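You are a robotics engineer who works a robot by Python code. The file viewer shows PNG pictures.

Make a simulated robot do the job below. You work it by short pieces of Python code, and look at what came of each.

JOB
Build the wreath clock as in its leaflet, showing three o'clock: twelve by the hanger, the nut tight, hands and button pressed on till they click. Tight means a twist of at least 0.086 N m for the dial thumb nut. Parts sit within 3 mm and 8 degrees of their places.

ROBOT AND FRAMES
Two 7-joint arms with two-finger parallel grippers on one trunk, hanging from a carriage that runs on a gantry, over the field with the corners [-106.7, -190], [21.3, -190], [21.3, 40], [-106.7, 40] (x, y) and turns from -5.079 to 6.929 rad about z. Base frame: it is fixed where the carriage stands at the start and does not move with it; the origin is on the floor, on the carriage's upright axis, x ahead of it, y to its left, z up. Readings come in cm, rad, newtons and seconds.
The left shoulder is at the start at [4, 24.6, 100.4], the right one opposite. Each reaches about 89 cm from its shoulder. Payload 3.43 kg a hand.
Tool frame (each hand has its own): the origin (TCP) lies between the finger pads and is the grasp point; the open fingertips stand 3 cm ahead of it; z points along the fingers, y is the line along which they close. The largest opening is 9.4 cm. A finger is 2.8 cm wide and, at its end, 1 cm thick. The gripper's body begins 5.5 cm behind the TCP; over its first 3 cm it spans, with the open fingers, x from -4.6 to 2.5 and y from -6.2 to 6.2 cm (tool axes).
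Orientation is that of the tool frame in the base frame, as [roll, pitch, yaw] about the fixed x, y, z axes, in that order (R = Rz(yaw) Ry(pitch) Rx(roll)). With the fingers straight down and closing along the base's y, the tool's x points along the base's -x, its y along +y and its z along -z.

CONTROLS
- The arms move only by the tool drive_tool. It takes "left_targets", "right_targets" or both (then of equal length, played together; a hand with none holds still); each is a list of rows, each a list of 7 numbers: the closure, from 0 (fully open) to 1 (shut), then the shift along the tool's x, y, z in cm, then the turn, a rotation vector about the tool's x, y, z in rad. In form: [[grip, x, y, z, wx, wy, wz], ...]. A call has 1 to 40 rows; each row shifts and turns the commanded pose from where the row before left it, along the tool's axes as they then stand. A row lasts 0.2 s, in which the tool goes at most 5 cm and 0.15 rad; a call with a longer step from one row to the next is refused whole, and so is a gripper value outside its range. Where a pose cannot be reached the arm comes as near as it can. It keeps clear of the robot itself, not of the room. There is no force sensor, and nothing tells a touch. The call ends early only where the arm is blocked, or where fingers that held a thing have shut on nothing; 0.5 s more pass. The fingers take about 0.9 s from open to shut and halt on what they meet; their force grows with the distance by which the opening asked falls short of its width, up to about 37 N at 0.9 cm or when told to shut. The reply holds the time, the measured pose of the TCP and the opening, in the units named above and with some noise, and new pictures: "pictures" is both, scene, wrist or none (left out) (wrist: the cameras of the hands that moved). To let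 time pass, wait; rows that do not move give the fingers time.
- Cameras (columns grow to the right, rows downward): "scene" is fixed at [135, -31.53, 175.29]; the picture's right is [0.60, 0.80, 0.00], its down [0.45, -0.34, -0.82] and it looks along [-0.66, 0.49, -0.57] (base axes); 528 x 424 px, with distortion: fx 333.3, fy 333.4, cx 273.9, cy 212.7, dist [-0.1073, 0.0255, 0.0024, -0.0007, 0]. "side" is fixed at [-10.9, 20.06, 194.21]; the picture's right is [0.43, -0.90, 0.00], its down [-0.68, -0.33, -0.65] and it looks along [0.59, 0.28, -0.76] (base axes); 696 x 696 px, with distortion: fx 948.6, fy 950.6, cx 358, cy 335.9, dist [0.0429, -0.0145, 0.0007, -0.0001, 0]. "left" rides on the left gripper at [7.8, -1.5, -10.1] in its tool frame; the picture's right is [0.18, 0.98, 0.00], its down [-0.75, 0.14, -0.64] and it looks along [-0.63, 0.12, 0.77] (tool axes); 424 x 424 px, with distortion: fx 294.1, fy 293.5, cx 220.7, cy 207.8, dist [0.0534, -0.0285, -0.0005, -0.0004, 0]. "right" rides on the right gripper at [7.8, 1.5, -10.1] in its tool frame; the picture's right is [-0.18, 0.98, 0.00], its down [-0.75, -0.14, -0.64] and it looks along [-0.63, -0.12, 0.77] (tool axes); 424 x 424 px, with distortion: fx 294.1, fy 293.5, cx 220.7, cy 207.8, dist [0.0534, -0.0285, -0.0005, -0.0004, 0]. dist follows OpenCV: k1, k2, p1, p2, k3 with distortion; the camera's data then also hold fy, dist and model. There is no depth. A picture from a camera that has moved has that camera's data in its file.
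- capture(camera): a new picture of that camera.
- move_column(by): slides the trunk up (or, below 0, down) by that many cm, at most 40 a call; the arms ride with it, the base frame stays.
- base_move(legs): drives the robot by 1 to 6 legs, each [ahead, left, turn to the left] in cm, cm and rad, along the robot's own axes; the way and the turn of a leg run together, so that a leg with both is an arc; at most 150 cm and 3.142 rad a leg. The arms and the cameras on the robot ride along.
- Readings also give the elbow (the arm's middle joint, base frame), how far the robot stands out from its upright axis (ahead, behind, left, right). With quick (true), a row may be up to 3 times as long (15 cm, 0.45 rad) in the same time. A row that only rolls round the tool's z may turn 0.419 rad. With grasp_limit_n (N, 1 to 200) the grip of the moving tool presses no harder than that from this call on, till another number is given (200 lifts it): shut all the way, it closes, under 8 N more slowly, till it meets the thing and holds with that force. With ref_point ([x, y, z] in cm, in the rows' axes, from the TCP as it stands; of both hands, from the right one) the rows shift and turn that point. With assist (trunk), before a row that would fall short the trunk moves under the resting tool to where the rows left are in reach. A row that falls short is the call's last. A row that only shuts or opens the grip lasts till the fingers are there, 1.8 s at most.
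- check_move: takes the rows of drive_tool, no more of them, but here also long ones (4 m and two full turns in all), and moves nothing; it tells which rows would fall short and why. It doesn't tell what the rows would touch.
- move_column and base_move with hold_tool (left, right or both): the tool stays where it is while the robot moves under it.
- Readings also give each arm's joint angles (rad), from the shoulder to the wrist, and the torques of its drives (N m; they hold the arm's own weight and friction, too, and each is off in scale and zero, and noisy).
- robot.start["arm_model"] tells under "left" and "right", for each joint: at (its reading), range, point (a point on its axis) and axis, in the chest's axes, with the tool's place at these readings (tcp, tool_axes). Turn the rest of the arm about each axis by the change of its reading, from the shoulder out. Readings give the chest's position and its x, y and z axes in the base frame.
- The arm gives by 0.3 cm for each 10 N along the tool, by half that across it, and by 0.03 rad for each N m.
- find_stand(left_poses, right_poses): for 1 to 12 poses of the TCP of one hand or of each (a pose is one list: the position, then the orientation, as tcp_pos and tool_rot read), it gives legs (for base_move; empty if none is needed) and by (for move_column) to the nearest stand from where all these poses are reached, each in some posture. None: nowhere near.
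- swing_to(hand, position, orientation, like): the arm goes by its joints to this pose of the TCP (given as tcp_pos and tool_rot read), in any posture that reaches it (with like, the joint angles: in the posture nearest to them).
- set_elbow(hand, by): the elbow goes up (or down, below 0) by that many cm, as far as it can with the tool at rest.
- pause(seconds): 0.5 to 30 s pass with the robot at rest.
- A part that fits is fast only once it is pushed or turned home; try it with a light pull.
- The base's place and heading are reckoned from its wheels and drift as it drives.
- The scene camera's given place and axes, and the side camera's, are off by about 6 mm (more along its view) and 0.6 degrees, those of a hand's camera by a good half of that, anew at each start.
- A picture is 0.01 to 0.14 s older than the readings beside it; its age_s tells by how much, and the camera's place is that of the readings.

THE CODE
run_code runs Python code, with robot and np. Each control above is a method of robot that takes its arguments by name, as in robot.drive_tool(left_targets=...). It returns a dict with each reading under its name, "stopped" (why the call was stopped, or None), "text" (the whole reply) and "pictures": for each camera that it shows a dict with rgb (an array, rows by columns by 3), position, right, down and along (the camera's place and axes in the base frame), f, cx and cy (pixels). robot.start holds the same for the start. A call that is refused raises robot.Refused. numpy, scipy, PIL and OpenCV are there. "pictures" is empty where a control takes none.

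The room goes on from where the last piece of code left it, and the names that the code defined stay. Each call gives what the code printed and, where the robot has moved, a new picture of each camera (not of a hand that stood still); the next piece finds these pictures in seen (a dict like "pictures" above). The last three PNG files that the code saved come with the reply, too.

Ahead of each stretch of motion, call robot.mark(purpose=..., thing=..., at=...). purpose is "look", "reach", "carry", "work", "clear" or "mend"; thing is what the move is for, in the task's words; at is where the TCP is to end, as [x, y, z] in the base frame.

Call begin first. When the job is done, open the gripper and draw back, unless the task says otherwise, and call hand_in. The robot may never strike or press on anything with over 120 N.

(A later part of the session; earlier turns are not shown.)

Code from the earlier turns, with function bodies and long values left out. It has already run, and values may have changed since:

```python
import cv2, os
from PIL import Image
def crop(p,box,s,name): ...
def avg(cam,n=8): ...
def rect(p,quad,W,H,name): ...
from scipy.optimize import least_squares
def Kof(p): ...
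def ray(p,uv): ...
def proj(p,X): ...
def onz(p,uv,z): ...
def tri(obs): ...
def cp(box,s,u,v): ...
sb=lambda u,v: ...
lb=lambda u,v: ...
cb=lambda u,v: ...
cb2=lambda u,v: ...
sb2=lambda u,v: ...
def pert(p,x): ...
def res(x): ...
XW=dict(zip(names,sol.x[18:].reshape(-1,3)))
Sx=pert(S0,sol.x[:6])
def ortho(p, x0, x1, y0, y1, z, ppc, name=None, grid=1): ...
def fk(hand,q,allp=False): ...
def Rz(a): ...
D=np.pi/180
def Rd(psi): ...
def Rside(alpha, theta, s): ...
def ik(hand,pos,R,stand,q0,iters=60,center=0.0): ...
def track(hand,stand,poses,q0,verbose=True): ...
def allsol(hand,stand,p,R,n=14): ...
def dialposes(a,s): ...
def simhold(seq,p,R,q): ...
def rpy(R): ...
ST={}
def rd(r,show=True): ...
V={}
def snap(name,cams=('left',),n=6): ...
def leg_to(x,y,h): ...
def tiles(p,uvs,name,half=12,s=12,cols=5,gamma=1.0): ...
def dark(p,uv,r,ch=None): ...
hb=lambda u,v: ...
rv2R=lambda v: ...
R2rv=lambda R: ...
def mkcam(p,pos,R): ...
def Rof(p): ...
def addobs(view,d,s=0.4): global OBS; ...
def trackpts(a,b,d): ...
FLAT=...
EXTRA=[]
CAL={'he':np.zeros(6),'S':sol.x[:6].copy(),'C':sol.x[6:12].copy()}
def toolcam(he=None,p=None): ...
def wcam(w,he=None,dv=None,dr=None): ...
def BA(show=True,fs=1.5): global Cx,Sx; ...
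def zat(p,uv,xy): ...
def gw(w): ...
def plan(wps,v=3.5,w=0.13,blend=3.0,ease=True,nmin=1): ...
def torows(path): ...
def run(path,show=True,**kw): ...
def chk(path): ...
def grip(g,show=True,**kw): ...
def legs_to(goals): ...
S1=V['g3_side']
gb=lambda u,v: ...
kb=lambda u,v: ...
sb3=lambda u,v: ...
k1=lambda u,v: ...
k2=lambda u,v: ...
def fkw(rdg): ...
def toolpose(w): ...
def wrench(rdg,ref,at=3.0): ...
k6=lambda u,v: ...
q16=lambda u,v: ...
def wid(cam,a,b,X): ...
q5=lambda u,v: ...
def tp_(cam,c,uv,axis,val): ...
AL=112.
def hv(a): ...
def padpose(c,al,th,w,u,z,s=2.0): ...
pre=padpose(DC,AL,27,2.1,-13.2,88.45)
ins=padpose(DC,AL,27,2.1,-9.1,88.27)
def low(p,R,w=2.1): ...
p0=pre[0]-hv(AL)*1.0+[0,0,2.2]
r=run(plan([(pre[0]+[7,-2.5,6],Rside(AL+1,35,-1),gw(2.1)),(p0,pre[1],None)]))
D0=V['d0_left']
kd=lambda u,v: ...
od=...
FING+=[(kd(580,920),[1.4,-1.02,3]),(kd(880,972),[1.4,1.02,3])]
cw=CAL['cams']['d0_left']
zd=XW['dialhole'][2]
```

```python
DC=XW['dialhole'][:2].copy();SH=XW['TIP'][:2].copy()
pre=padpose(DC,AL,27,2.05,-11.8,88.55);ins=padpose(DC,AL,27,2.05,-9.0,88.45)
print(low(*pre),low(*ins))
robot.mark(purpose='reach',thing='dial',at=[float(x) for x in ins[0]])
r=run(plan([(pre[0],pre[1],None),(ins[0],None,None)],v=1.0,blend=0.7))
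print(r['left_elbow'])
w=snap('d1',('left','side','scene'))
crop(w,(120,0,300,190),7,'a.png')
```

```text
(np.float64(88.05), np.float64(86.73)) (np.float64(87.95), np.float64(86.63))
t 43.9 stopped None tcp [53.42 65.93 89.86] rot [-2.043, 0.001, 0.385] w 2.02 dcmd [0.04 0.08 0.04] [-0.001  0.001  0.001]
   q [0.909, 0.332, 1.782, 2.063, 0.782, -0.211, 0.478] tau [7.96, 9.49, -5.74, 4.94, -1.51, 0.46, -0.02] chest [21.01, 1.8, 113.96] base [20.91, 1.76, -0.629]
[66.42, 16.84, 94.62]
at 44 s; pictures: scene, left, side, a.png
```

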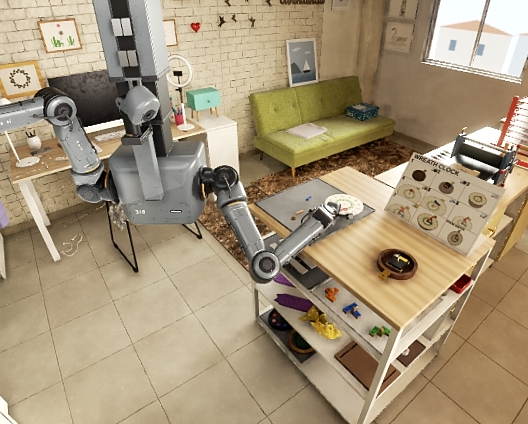

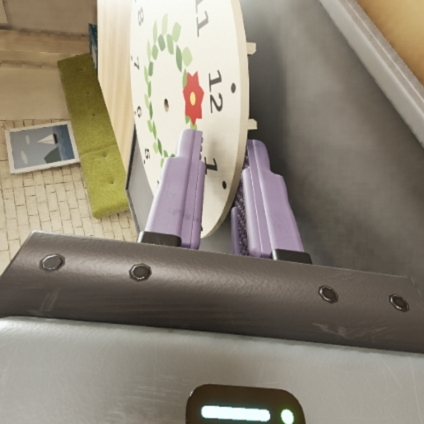

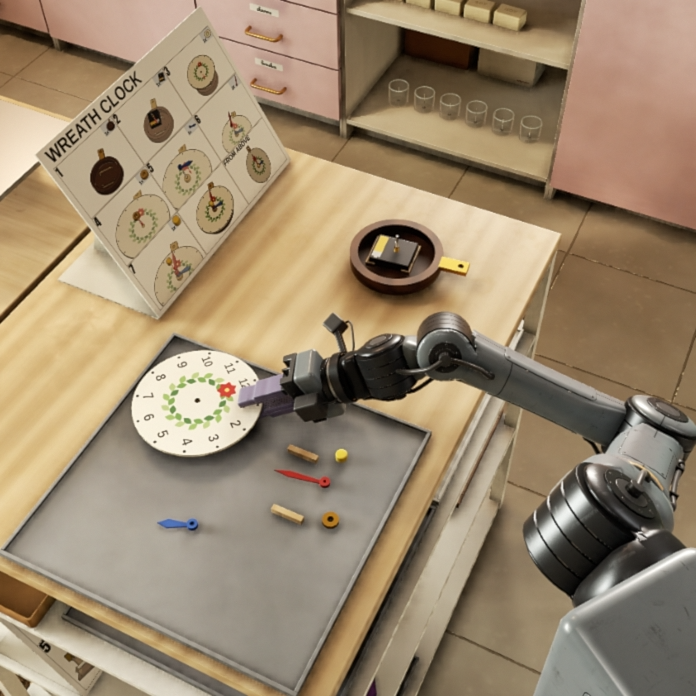

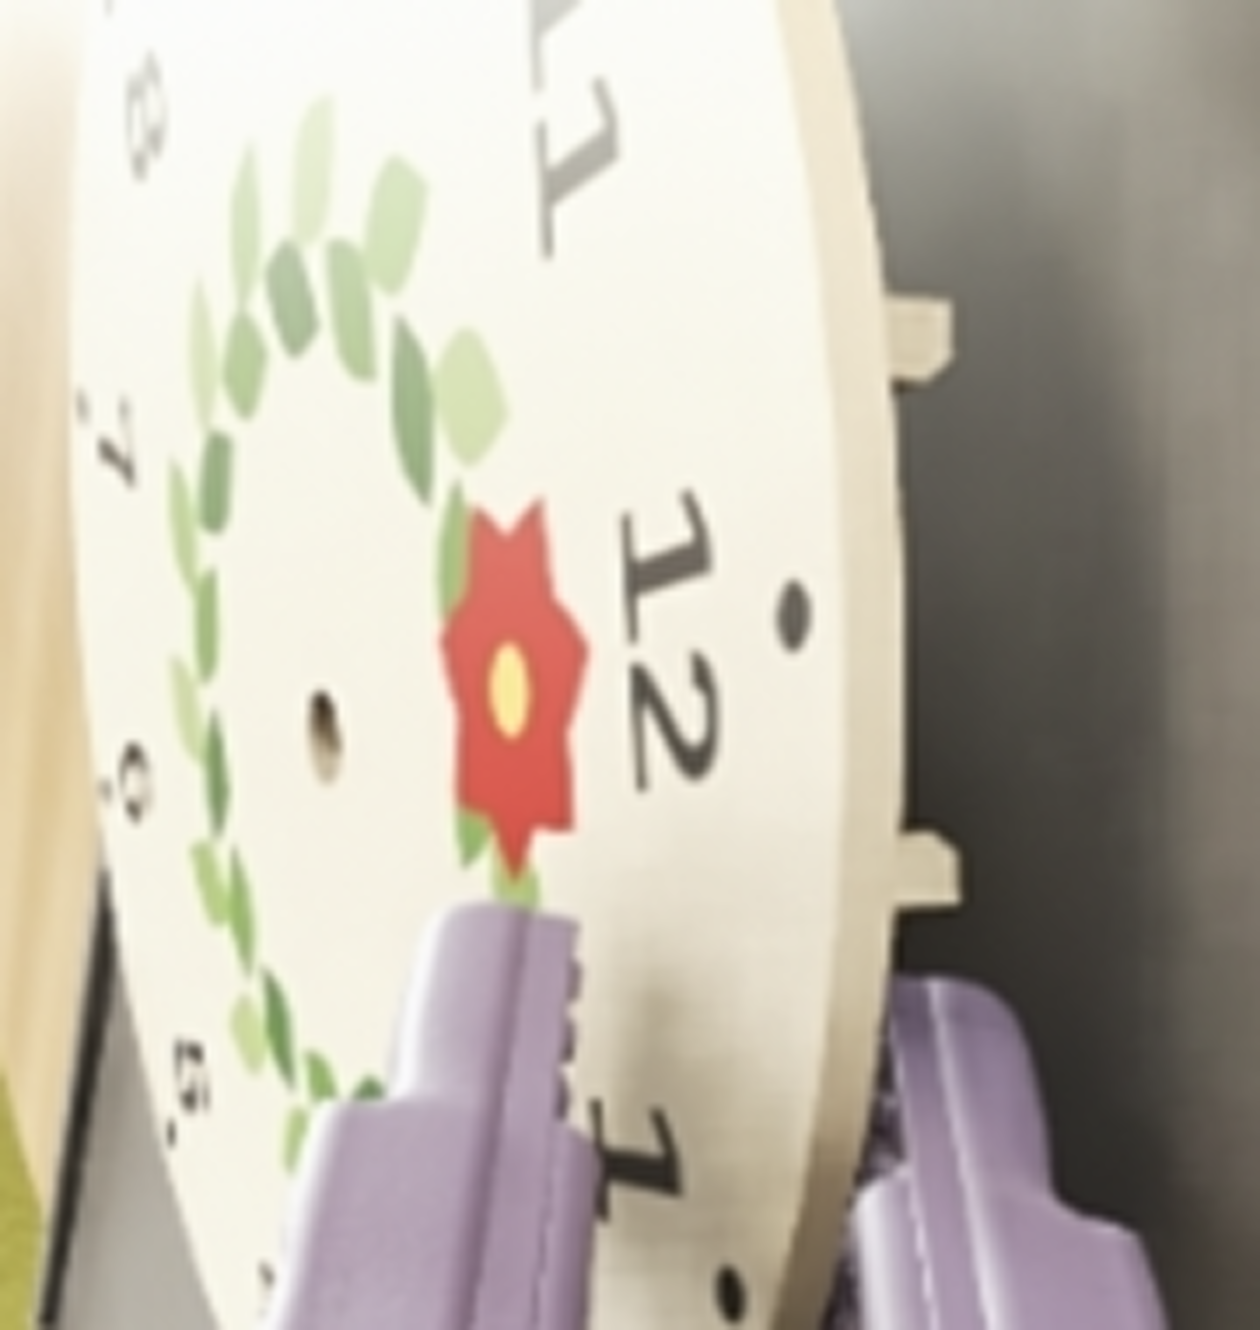

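```python
D1=V['d1_left']
addobs('d1_left',{'dialhole':kd(325,737),'flower':kd(510,691),'d12':dark(D1,kd(793,615),6.5),'d7':kd(81,408),'d6':kd(104,805),'d5':kd(171,1133)},0.6)
def scoop(f):
    ph=10*f;th=27-17*f;de=(th-ph)*D;w=(0.4+2*np.sin(de))/np.cos(de)
    return padpose(DC,AL,th,w,6.15-15.15*np.cos(ph*D),88.58+15.15*np.sin(ph*D))
path=[scoop(f)+(1.0,) for f in [0.02,0.03,0.08,0.2,0.36,0.54,0.72,0.88,1.0]]
e=scoop(1.0);path.append((e[0]+[0,0,0.15],e[1],1.0))
print([low(p,R,1)[0] for p,R,g in path])
robot.mark(purpose='carry',thing='dial',at=[float(x) for x in e[0]])
r=run(path,grasp_limit_n=12);print(r['left_elbow'])
w=snap('d2',('left','side','scene'))
crop(w,(120,0,300,230),6,'a.png')
```

```text
[np.float64(87.81), np.float64(87.81), np.float64(87.8), np.float64(87.78), np.float64(87.76), np.float64(87.73), np.float64(87.72), np.float64(87.71), np.float64(87.71), np.float64(87.86)]
t 46.7 stopped None tcp [53.56 65.62 91.7 ] rot [-1.747, 0.002, 0.382] w 0.4 dcmd [ 0.07  0.04 -0.03] [-0.002  0.001 -0.002]
   q [0.777, 0.173, 1.808, 2.065, 0.59, -0.04, 0.698] tau [8.48, 10.06, -5.07, 7.14, -1.61, 0.82, -0.03] chest [21.01, 1.79, 113.96] base [20.91, 1.76, -0.629]
[62.01, 13.33, 89.78]
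at 47 s; pictures: scene, left, side, a.png
```

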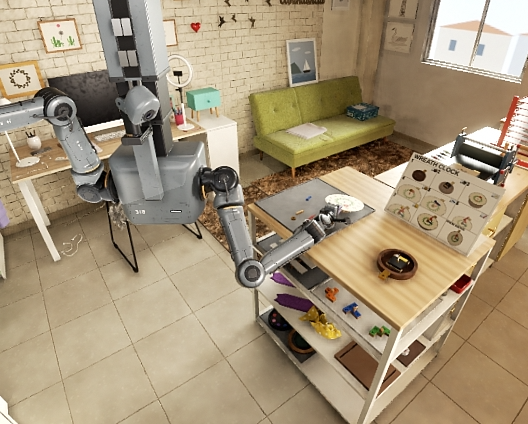

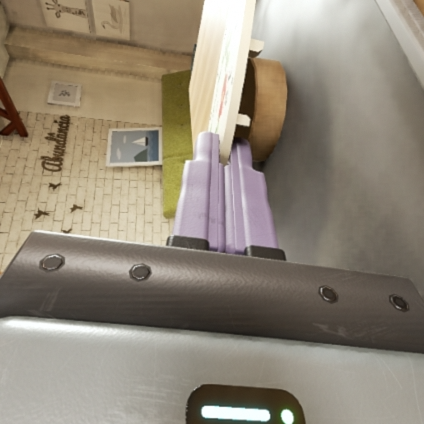

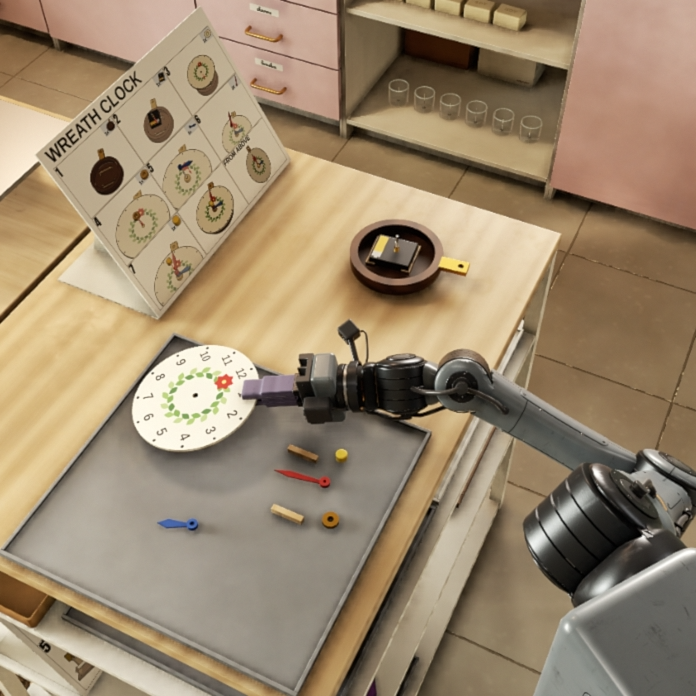

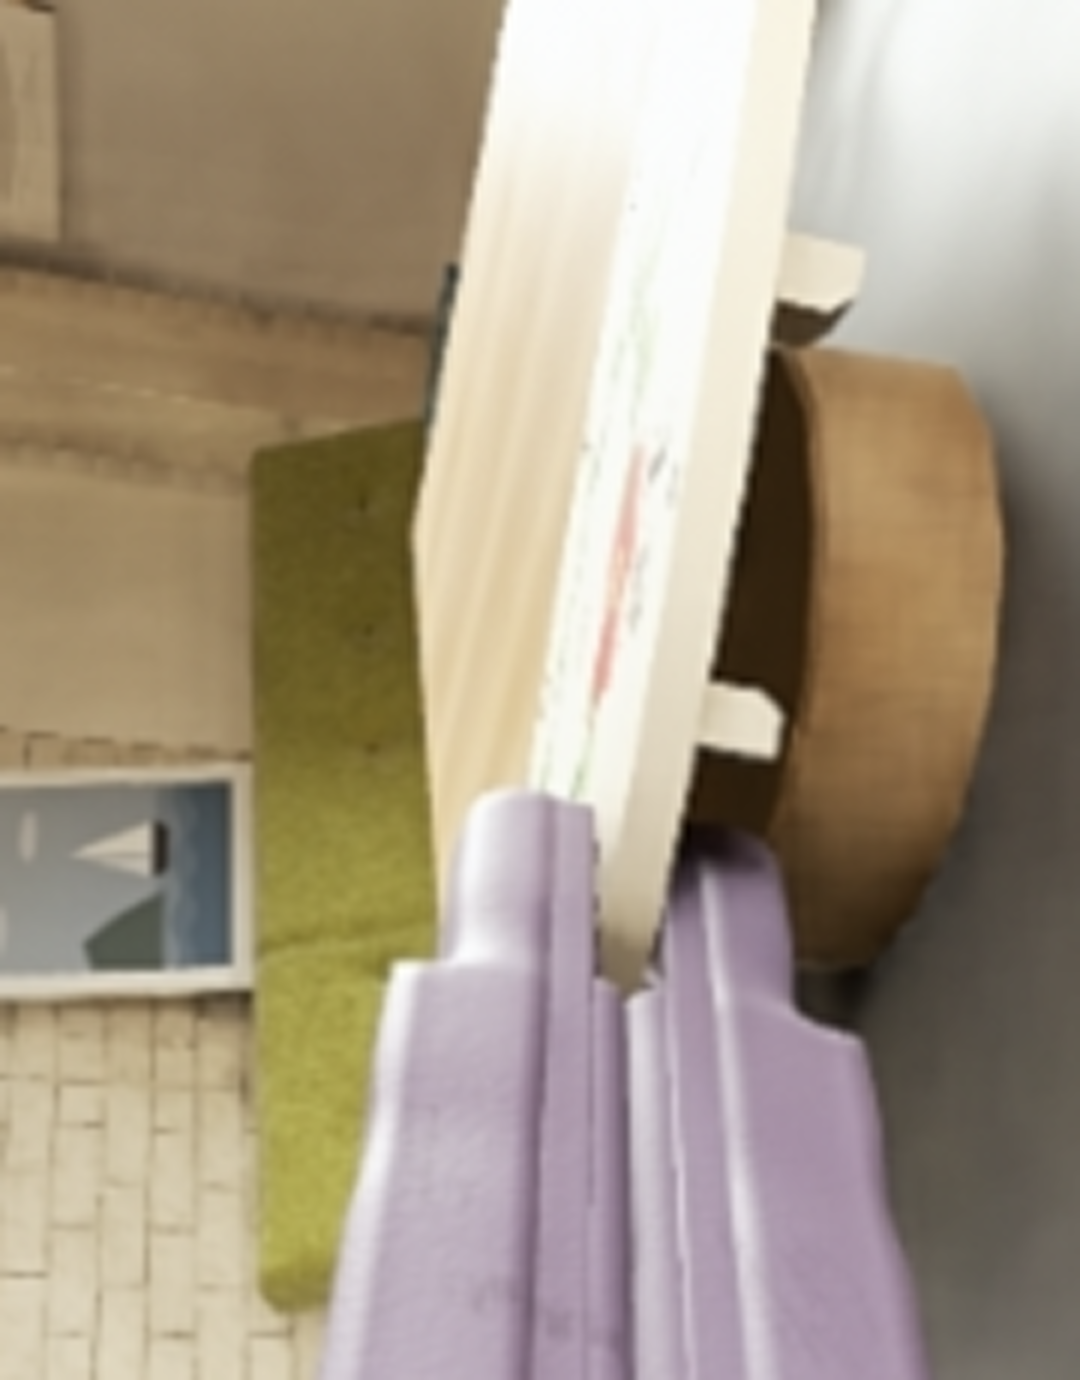

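```python
for v,uvs in [('d0_left',[(815,92),(818,140),(808,153),(812,505),(828,520),(830,567)]),('d1_left',[(950,300),(952,360),(932,380),(938,832),(958,850),(961,903)])]:
    addobs(v,{'lug%d'%i:kd(*uv) for i,uv in enumerate(uvs)},0.5)
FLAT.append(['lug0','lug1','lug4','lug5'])
BA(['TIP','hang','dialhole','d12','d6'])
DC3=np.mean([XW['d%d'%i] for i in range(1,13)],0)
a12=np.angle(np.mean([complex(*(XW['d%d'%i]-DC3)[:2])*np.exp(1j*i*30*D) for i in range(1,13)]));RDOT=np.mean([np.linalg.norm(XW['d%d'%i]-DC3) for i in range(1,13)])
print(DC3,a12/D,RDOT)
DM={k:Rz(-a12)@(XW[k]-DC3) for k in ['flower']+['lug%d'%i for i in range(6)]}
for k in DM: print(k,DM[k])
for i in range(1,13): DM['d%d'%i]=RDOT*hv(-30*i)
DM['hole']=np.zeros(3)
def dialfit(name,c0,R0,lug=None,plane=True,show=None):
    Sv=mkcam(V[name+'_side'],Sx['position'],Rof(Sx));ob={}
    c,R=np.array(c0),R0
    for it in range(3):
        ob={}
        for k in ['d%d'%i for i in range(1,13)]:
            u0=proj(Sv,c+R@DM[k])[0];u=dark(Sv,u0,2.6)
            im=Sv['f32'].max(2);ring=np.array([cv2.getRectSubPix(im,(1,1),(u[0]+2.4*np.cos(a),u[1]+1.9*np.sin(a)))[0,0] for a in np.arange(8)*np.pi/4]);cen=cv2.getRectSubPix(im,(1,1),u)[0,0]
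            if np.linalg.norm(u-u0)<(3 if it==0 else 1) and ring.min()>cen+15: ob[k]=u
        def res(x):
            Rx=rv2R(x[3:])@R0;r=[((proj(Sv,[c0+x[:3]+Rx@DM[k] for k in ob])-np.array(list(ob.values())))/0.15).ravel(),x[:3]/[1,1,0.04 if plane else 1],x[3:]/0.1]
            return np.concatenate(r)
        s=least_squares(res,np.zeros(6),loss='soft_l1');c=c0+s.x[:3];R=rv2R(s.x[3:])@R0
    print('dial',c,'12 at',round(np.arctan2(R[1,0],R[0,0])/D,2),'normal',R[:,2],'n',len(ob),'cost',round(s.cost,1))
    return c,R
w=V['d2_left'];p,R=toolpose(w)
Rt=np.array([[0,-1,0],[0,0,-1],[1,0,0.]])@Rz(a12-AL*D)
c,Rdl=dialfit('d2',p+R@[0,-0.2,10.0],R@Rt)
print('in tool',R.T@(c-p),R2rv(Rt.T@R.T@Rdl)/D)
ke=lambda u,v:cp((120,0),6,u,v)
tc=toolcam();lo={'lug0':ke(865,252),'lug1':ke(860,292),'lug2':ke(833,312),'lug3':ke(760,690),'lug4':ke(783,714),'lug5':ke(778,758),'d12':ke(657,463)}
s=least_squares(lambda x:np.r_[(proj(tc,[[0,-0.2,10]+x[:3]+Rt@rv2R(x[3:])@DM[k] for k in lo])-np.array(list(lo.values()))).ravel()/0.5,x[:3]/[0.5,0.05,0.3],x[3:]/[0.005,0.005,0.05]],np.zeros(6));print(s.x,s.cost)
```

```text
cost 81.7 n 277 he [ 0.029  0.092 -0.199] [-0.003 -0.006 -0.003] sd [0.043 0.04  0.057 0.001 0.002 0.002]
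S [-0.668 -0.098  0.418 -0.     0.003  0.001] C [-0.713  0.558 -0.742 -0.002 -0.004 -0.011] drift [0.079 0.022 0.001 0.099 0.003 0.002]
fing [ 0.7 -0.   0.7  1.2 -1.6 -1.2 -2.1 -0.   0.8 -0.2 -1.1 -0.4]
   c0_left [ 0.014 -0.02   0.009 -0.    -0.     0.   ]
   c1_left [-0.011 -0.016 -0.026  0.     0.    -0.   ]
   c2_left [ 0.034 -0.03  -0.015 -0.    -0.    -0.   ]
   c5_left [-0.069  0.034 -0.008  0.    -0.     0.   ]
   c6_left [ 0.009  0.047  0.033  0.     0.    -0.   ]
   d0_left [-0.004 -0.011 -0.013  0.     0.     0.   ]
   d1_left [ 0.01  -0.003  0.004 -0.    -0.    -0.001]
   g0_left [ 0.01   0.014 -0.024 -0.     0.     0.   ]
   g2_left [-0.039 -0.019 -0.003 -0.     0.     0.   ]
   g3_left [-0.004  0.008  0.     0.     0.     0.   ]
   h0_left [ 0.002 -0.012  0.016  0.    -0.    -0.   ]
   h1_left [-0.01  -0.008  0.021  0.     0.    -0.   ]
   h3_left [ 0.026  0.004  0.004 -0.    -0.001 -0.   ]
   s_left [ 0.009  0.021  0.004  0.    -0.     0.001]
TIP [89.262 62.074 91.734] [0.05 0.06 0.09]
d12 [56.33  69.205 88.984] [0.04 0.06 0.05]
d6 [43.284 79.933 89.005] [0.07 0.07 0.05]
dialhole [49.842 74.605 88.967] [0.05 0.07 0.05]
hang [90.458 51.555 88.566] [0.05 0.06 0.08]
[49.828 74.594 88.984] -39.62055967307605 8.453061096928392
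flower [ 4.317 -0.001 -0.002]
lug0 [ 8.641  1.657 -1.007]
lug1 [ 8.654  1.343 -1.008]
lug2 [ 8.539  1.269 -0.961]
lug3 [ 8.713 -1.241 -0.816]
lug4 [ 8.651 -1.344 -1.006]
lug5 [ 8.663 -1.673 -1.009]
dial [49.773 74.717 90.157] 12 at -39.13 normal [-0.066  0.169  0.983] n 11 cost 1.9
in tool [-0.089 -0.183  9.995] [-0.173 -0.253  0.186]
[-0.334 -0.045 -0.448 -0.005 -0.001  0.058] 47.30434616383369
at 47 s; pictures: none, as the robot has not moved
```

```python
w=V['d2_left'];p,R=toolpose(w);DT=R.T@(c-p);DR=R.T@Rdl
SH=XW['TIP'][:2].copy();A12=-83.55
def dialpose(cxyz,th,a12=A12):
    al=68.
    for i in range(4):
        R=Rside(al,th,-1);X=R@DR;al+=a12-np.arctan2(X[1,0],X[0,0])/D
    R=Rside(al,th,-1);return np.array(cxyz)-R@DT,R,al
ov=dialpose([SH[0],SH[1],92.9],7.0);print(ov[0],ov[2],low(*ov[:2]))
path=plan([(ST['cp']+[1,-0.5,4.0],Rside(AL-1,7,-1),None),(ov[0]+[-3,0.5,1.6],Rside(ov[2]+3,7,-1),None),(ov[0],ov[1],None)],v=2.6,w=0.08,blend=2)
chk(path)
print([((p+R@DT)[[0,2]]).round(1) for p,R,g in path])
robot.mark(purpose='carry',thing='dial',at=[float(x) for x in ov[0]-[0,0,3]])
r=run(path,grasp_limit_n=20);print(r['left_elbow'])
w=snap('d3',('left','side','scene'))
p,R=toolpose(w);c,Rdl=dialfit('d3',p+R@DT,R@DR);print('in tool',R.T@(c-p),R2rv(DR.T@R.T@Rdl)/D)
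crop(w,(150,0,350,200),6,'a.png');crop(V['d3_side'],(325,175,485,305),8,'b.png')
```

```text
[85.57  52.841 93.936] 67.68892266031683 (np.float64(89.74), np.float64(91.54))
check: 17 every row is in reach
[array([49.9, 90.9]), array([50.4, 92.9]), array([52. , 94.5]), array([54.8, 94.7]), array([57.7, 94.7]), array([60.6, 94.6]), array([63.5, 94.6]), array([66.4, 94.6]), array([69.3, 94.6]), array([72.3, 94.6]), array([75.2, 94.6]), array([78.1, 94.5]), array([81. , 94.5]), array([83.9, 94.5]), array([86.7, 94. ]), array([88.6, 93.2]), array([89.3, 92.9])]
t 50.7 stopped None tcp [85.56 52.77 93.94] rot [-1.695, 0.0, -0.386] w 0.35 dcmd [-0.01 -0.07  0.  ] [-0.002  0.001  0.003]
   q [0.833, -0.068, 1.428, 1.869, 0.394, -0.122, 0.667] tau [15.92, 7.57, -6.09, 7.05, -1.68, 0.77, -0.06] chest [21.0, 1.8, 113.96] base [20.91, 1.76, -0.629]
[59.63, 5.35, 91.24]
dial [89.209 61.925 92.822] 12 at -83.47 normal [0.047 0.122 0.991] n 11 cost 1.9
in tool [-0.063 -0.16   9.878] [ 0.109 -0.099 -0.067]
at 51 s; pictures: scene, left, side, a.png, b.png
```

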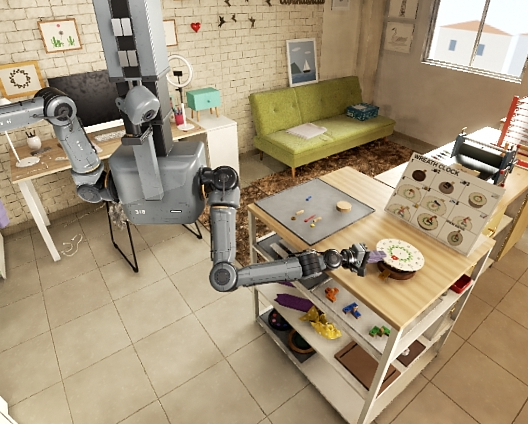

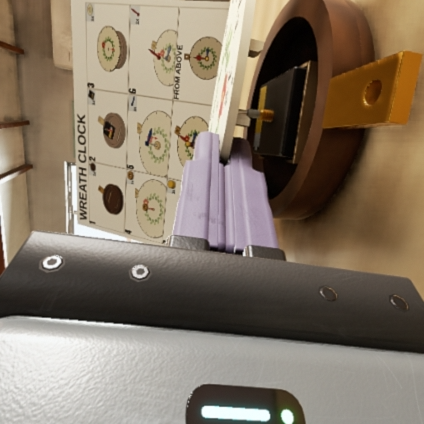

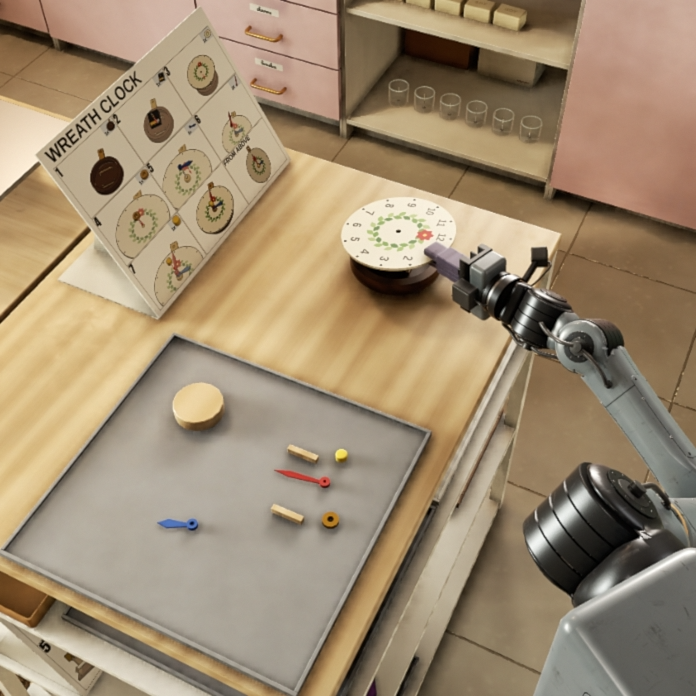

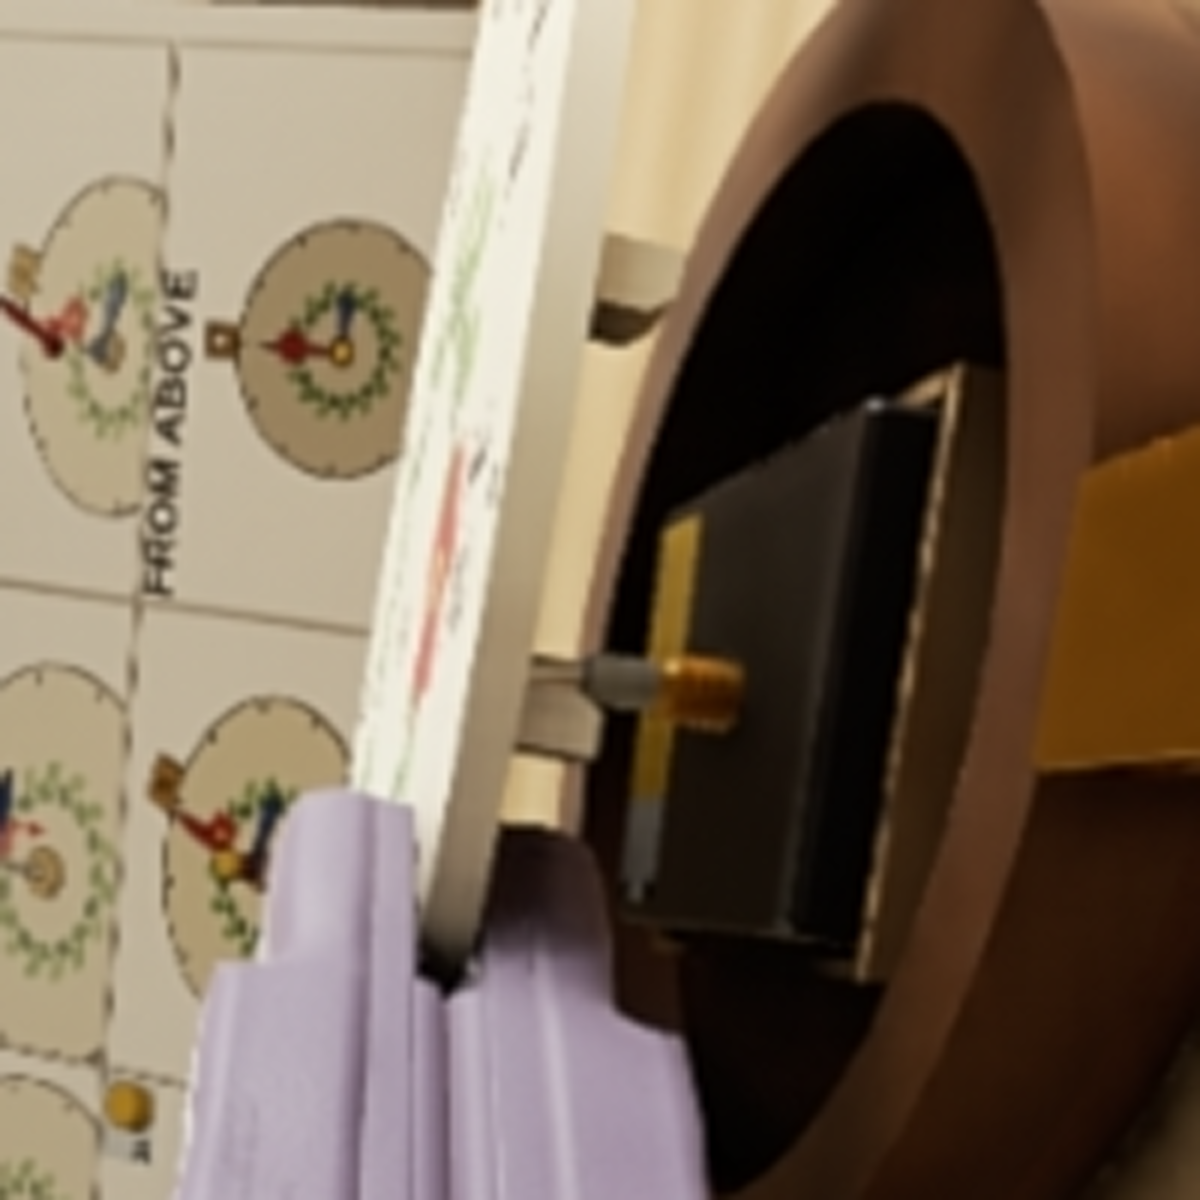

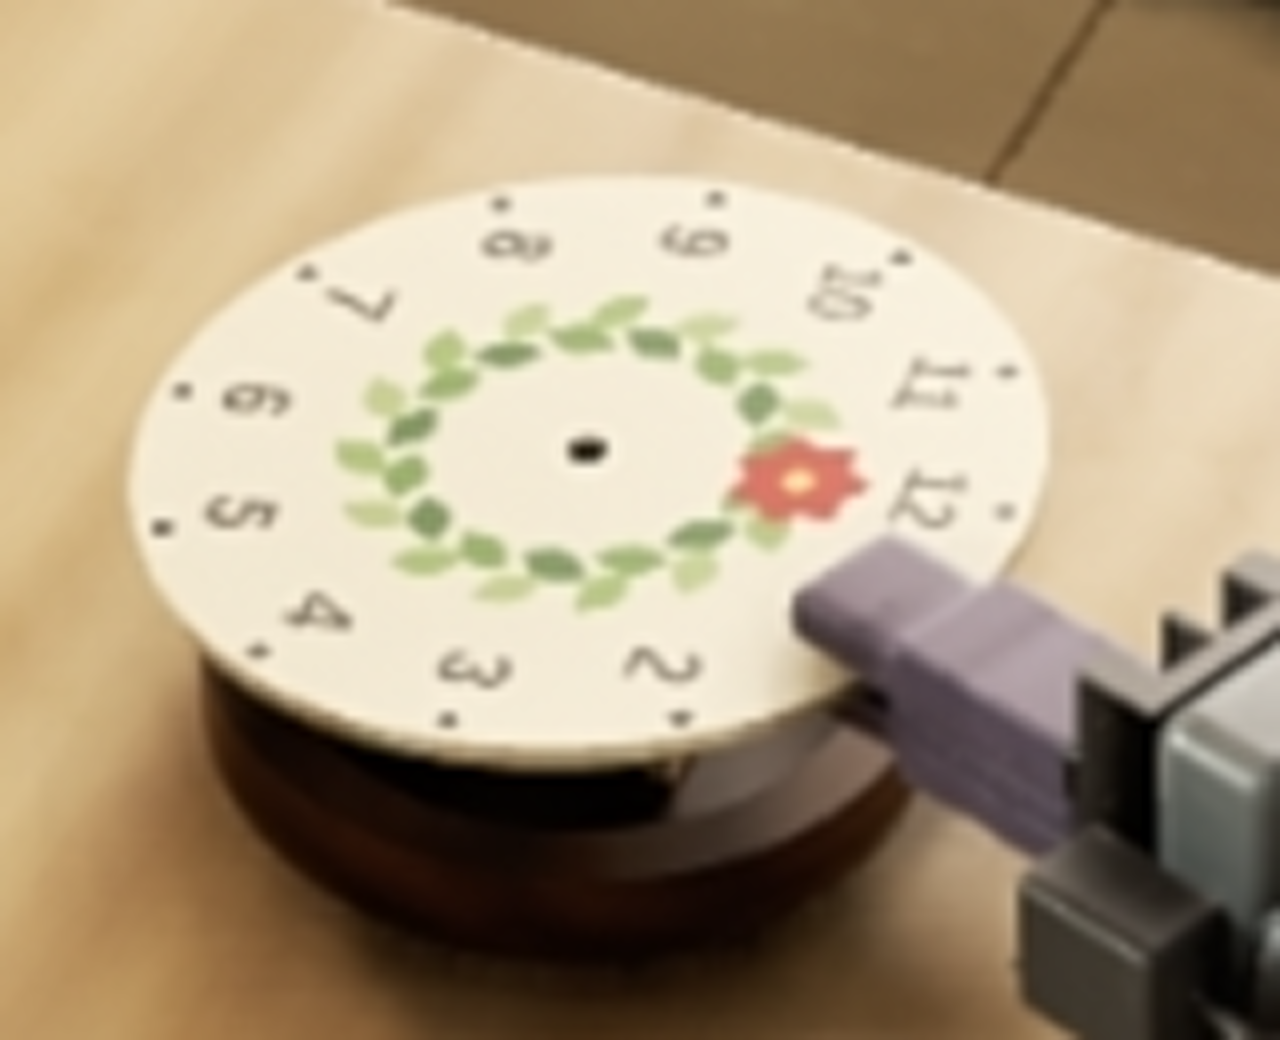

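```python
D3=V['d3_left'];kf=lambda u,v:cp((150,0),6,u,v)
Image.fromarray(cv2.resize(np.ascontiguousarray(np.rot90(D3['rgb'][0:245,65:225],-1)),None,fx=6,fy=6,interpolation=cv2.INTER_LANCZOS4)).save('a.png')
crop(D3,(300,30,424,150),9,'b.png')
cw=wcam(D3)
print(proj(cw,[XW['hang'],XW['Y1'],XW['Y2'],XW['Y3'],XW['Y4'],XW['b3'],XW['b4']]))
print([kf(*u) for u in [(665,527),(703,514),(631,797),(667,797),(958,367),(866,978)]])
for z in (88.55,89.0,89.5,90,90.5): print(z,proj(cw,np.r_[SH,z]))
print([kf(*u) for u in [(735,696),(700,691),(668,688),(625,682),(585,676)]])
c6=CAL['cams']['c6_left']
Q=np.array([onz(c6,k6(*uv),88.56)[:2] for uv in [(270,5),(150,135),(55,450),(90,650),(400,978),(660,1033),(900,952),(1150,730),(1221,450),(1160,200),(1000,5)]]);s=least_squares(lambda x:np.linalg.norm(Q-x[:2],axis=1)-x[2],[89,62,6]);print(s.x,s.fun.std())
```

```text
[[375.518  91.129]
 [262.321  86.909]
 [268.476  83.717]
 [256.587 132.173]
 [262.241 131.534]
 [312.547  60.662]
 [296.172 161.972]]
[(260.4166666666667, 87.41666666666667), (266.75, 85.25), (254.75, 132.41666666666666), (260.75, 132.41666666666666), (309.25, 60.75), (293.91666666666663, 162.58333333333334)]
88.55 [[273.499 114.706]]
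89.0 [[267.692 113.934]]
89.5 [[261.183 113.065]]
90 [[254.611 112.182]]
90.5 [[247.974 111.286]]
[(272.0833333333333, 115.58333333333333), (266.25, 114.75), (260.9166666666667, 114.25), (253.75, 113.25), (247.08333333333331, 112.25)]
[89.167 62.182  7.414] 0.09156107097704085
at 51 s; pictures: a.png, b.png
```

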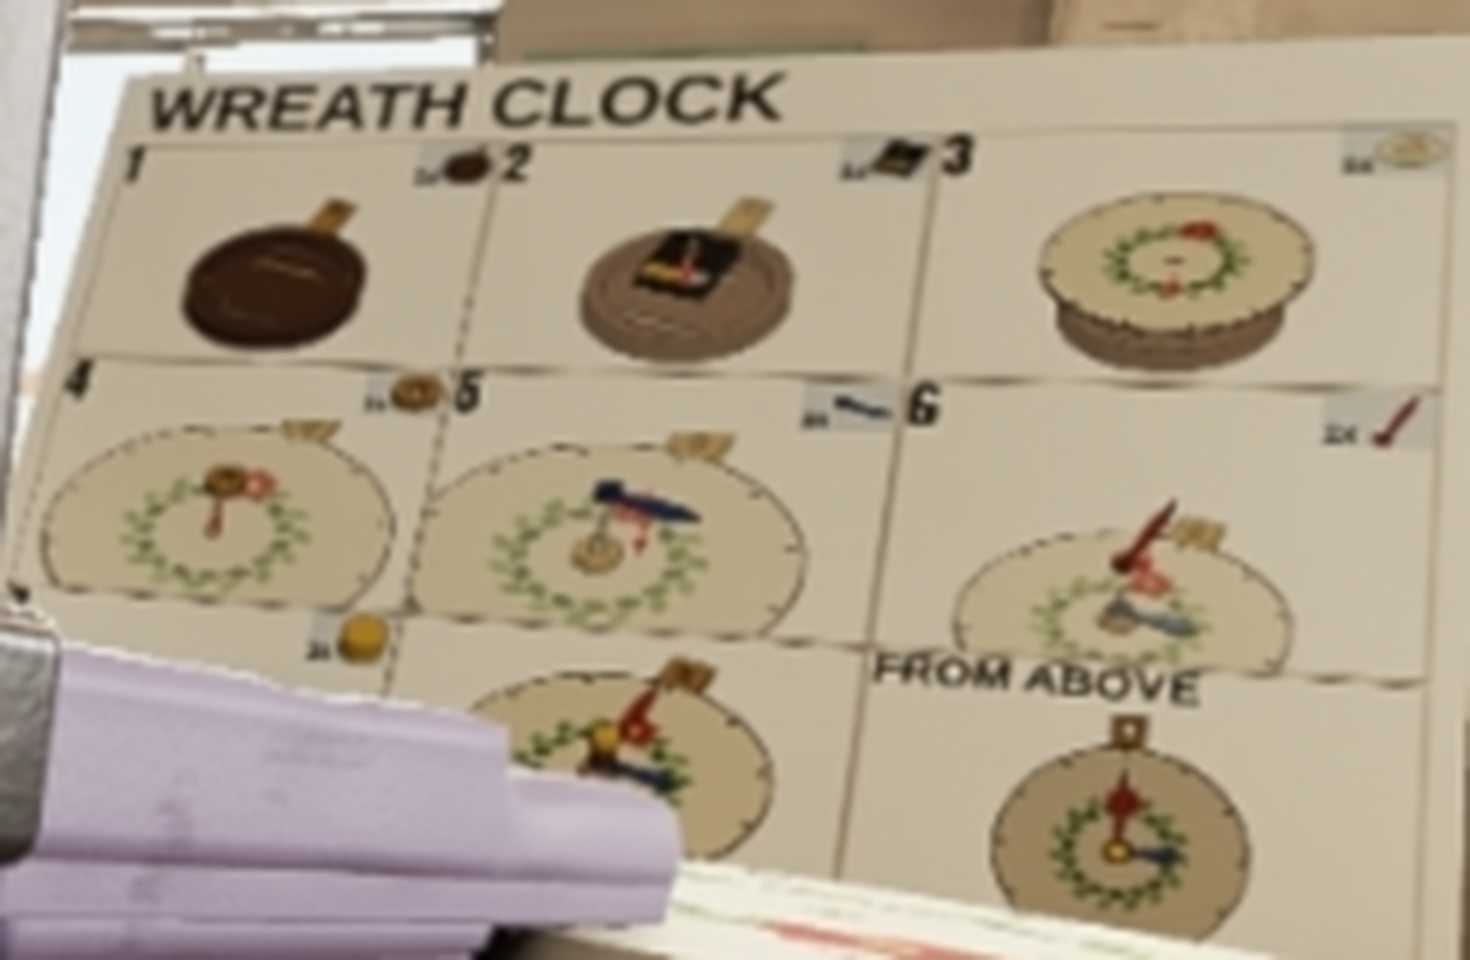

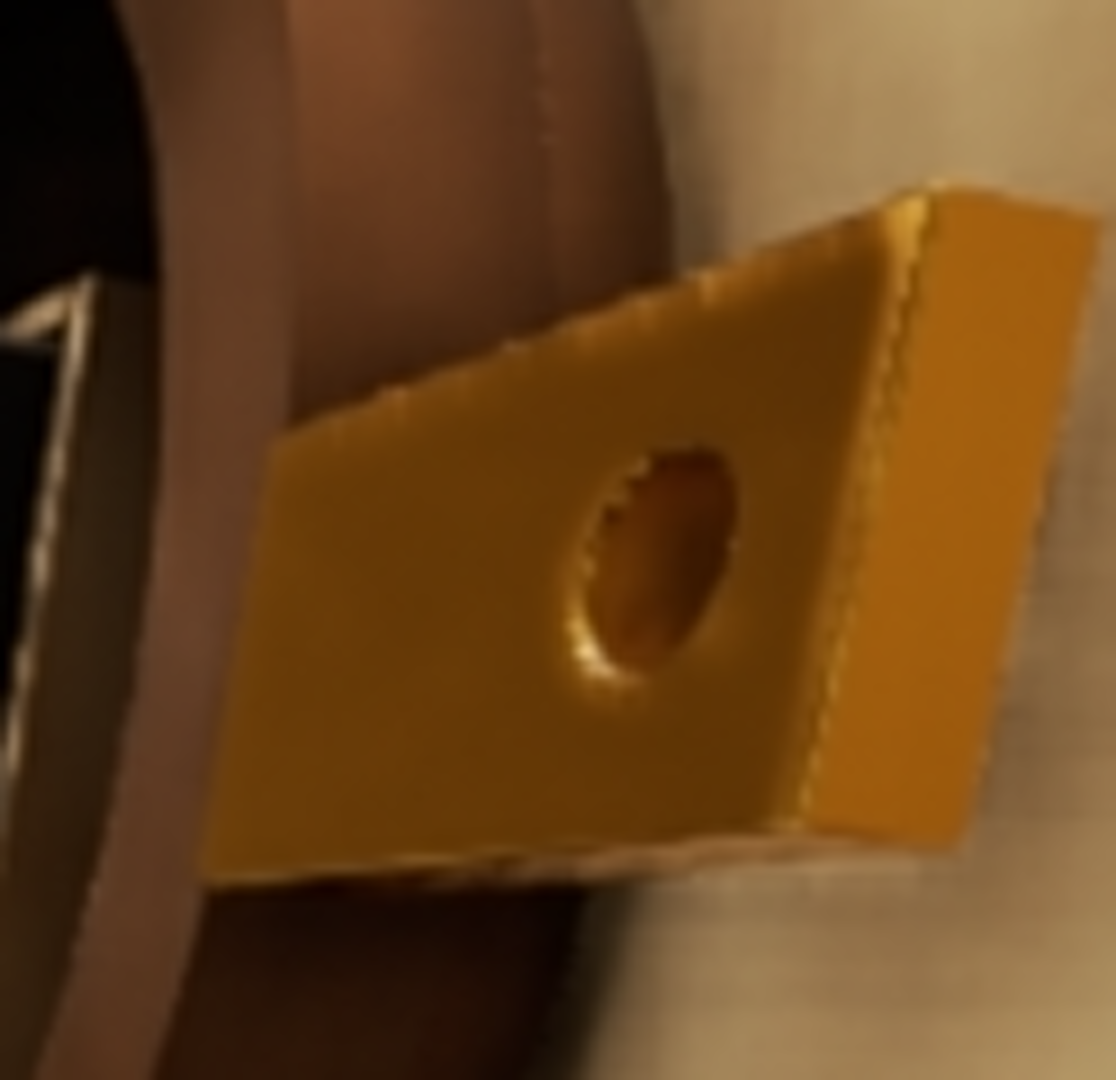

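```python
kh=lambda u,v:cp((300,30),9,u,v)
addobs('d3_left',{'hang':kh(657,561),'Y1':kf(665,527),'Y2':kf(703,514),'Y3':kf(631,797),'Y4':kf(667,797),'b3':kf(950,378),'ax':kf(625,682),'hA':kh(275,437),'hB':kh(200,886),'hC':kh(933,185),'hD':kh(800,830)},0.7)
addobs('c6_left',{'hA':k6(627,1026),'hB':k6(488,1007),'hC':k6(588,1213),'hD':k6(460,1194)},0.5)
p2,R2=toolpose(V['d2_left'])
addobs('S',{'cA':proj(Sx,p2+R2@DT)[0],'cB':proj(Sx,c)[0]},0.1);XW['cA']=p2+R2@DT;XW['cB']=c;XW['ax']=np.r_[SH,90]
FLAT.append(['hang','hA','hB','hC','hD'])
def ex1(X,C):
    a=R2.T@(X['cA']-p2);b=C['d3_left']['TR'].T@(X['cB']-C['d3_left']['TP'])
    return np.r_[(a-b)/0.045,(b[1]+0.17)/0.03,(X['ax']-X['TIP'])[:2]/0.01]
EXTRA[:]=[ex1]
BA(['TIP','hang','Y1','cA','cB','hA','hB','hC','hD','nut','red','blue','btn','y1'])
cw=CAL['cams']['d3_left'];print(cw['TR'].T@(XW['cB']-cw['TP']),cw['TP']-ST['cp'])
hm=(XW['hA']+XW['hB'])/2*0.75+(XW['hC']+XW['hD'])/2*0.25-XW['TIP'];print(np.arctan2(hm[1],hm[0])/D)
print('table',zat(cw,kh(672,250),onz(cw,kh(293,250),XW['hang'][2])))
```

```text
cost 87.7 n 301 he [ 0.059  0.06  -0.24 ] [-0.003 -0.006 -0.005] sd [0.035 0.036 0.048 0.001 0.001 0.002]
S [-0.629 -0.396  0.31   0.002  0.002  0.003] C [-0.746  0.607 -0.697 -0.001 -0.005 -0.01 ] drift [ 0.129 -0.003  0.001  0.148 -0.02   0.002]
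fing [ 1.3  0.2  1.2  1.2 -1.7 -0.9 -2.3  0.1  1.   0.1 -0.9 -0.1]
   c0_left [ 0.032 -0.02   0.013 -0.    -0.     0.   ]
   c1_left [-0.019 -0.015 -0.028  0.     0.     0.   ]
   c2_left [ 0.029 -0.032 -0.014 -0.    -0.    -0.   ]
   c5_left [-0.075  0.031  0.     0.    -0.     0.   ]
   c6_left [-0.001  0.048  0.026  0.     0.    -0.   ]
   d0_left [-0.004 -0.007 -0.007  0.     0.     0.   ]
   d1_left [ 0.01   0.004  0.009 -0.    -0.    -0.001]
   d3_left [ 0.01  -0.011 -0.011 -0.     0.    -0.   ]
   g0_left [ 0.009  0.016 -0.025 -0.     0.     0.   ]
   g2_left [-0.038 -0.019 -0.004 -0.     0.     0.   ]
   g3_left [-0.002  0.008  0.     0.     0.     0.   ]
   h0_left [ 0.001 -0.011  0.015  0.    -0.    -0.   ]
   h1_left [-0.012 -0.008  0.02   0.     0.    -0.   ]
   h3_left [ 0.026  0.003  0.003 -0.    -0.001 -0.   ]
   s_left [ 0.013  0.02   0.002  0.    -0.     0.001]
TIP [89.225 62.133 91.818] [0.04 0.05 0.07]
Y1 [91.272 65.868 88.64 ] [0.04 0.04 0.05]
blue [34.036 65.705 87.161] [0.07 0.08 0.12]
btn [51.501 53.168 87.535] [0.23 0.12 0.37]
cA [49.805 74.75  90.14 ] [0.05 0.06 0.06]
cB [89.288 62.025 92.8  ] [0.05 0.04 0.05]
hA [91.204 55.098 88.593] [0.04 0.06 0.05]
hB [88.881 54.797 88.592] [0.04 0.06 0.05]
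hC [91.766 50.624 88.604] [0.04 0.05 0.05]
hD [89.422 50.322 88.592] [0.04 0.05 0.05]
hang [90.456 51.618 88.605] [0.04 0.04 0.04]
nut [42.219 50.075 87.21 ] [0.07 0.06 0.07]
red [46.894 53.306 87.198] [0.07 0.05 0.07]
y1 [30.214 56.337 88.119] [0.07 0.07 0.08]
[-0.043 -0.168 10.007] [-0.001 -0.046 -0.052]
-83.43760887500746
table 86.41585872793203
at 51 s; pictures: none, as the robot has not moved
```

```python
SH=XW['TIP'][:2].copy();DT=cw['TR'].T@(XW['cB']-cw['TP'])
p0=ST['cp']+[-0.035,0.16,0]
r=run(plan([(p0+[0,0,-0.4],None,None),(p0+[0,0,-1.6],None,None)],v=0.5,blend=0.2))
w=snap('d4',('left','side'))
p,R=toolpose(w);c,Rdl=dialfit('d4',p+R@DT,R@DR);print('by hand',p+R@DT,'F',wrench(w['rd'],D3['rd'],10))
crop(w,(150,0,350,200),6,'a.png');crop(V['d4_side'],(325,175,485,305),8,'b.png')
```

```text
t 52.1 stopped None tcp [85.57 52.94 92.35] rot [-1.695, 0.0, -0.386] w 0.35 dcmd [ 0.03 -0.06  0.01] [-0.002  0.001  0.003]
   q [0.813, -0.068, 1.447, 1.841, 0.377, -0.105, 0.702] tau [15.53, 8.12, -5.64, 6.69, -1.7, 0.92, 0.05] chest [21.01, 1.79, 113.96] base [20.91, 1.76, -0.629]
dial [89.342 62.206 91.248] 12 at -83.35 normal [0.045 0.116 0.992] n 10 cost 1.6
by hand [89.292 62.239 91.257] F [-0.641 -2.117  0.103]
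at 52 s; pictures: scene, left, side, a.png, b.png
```

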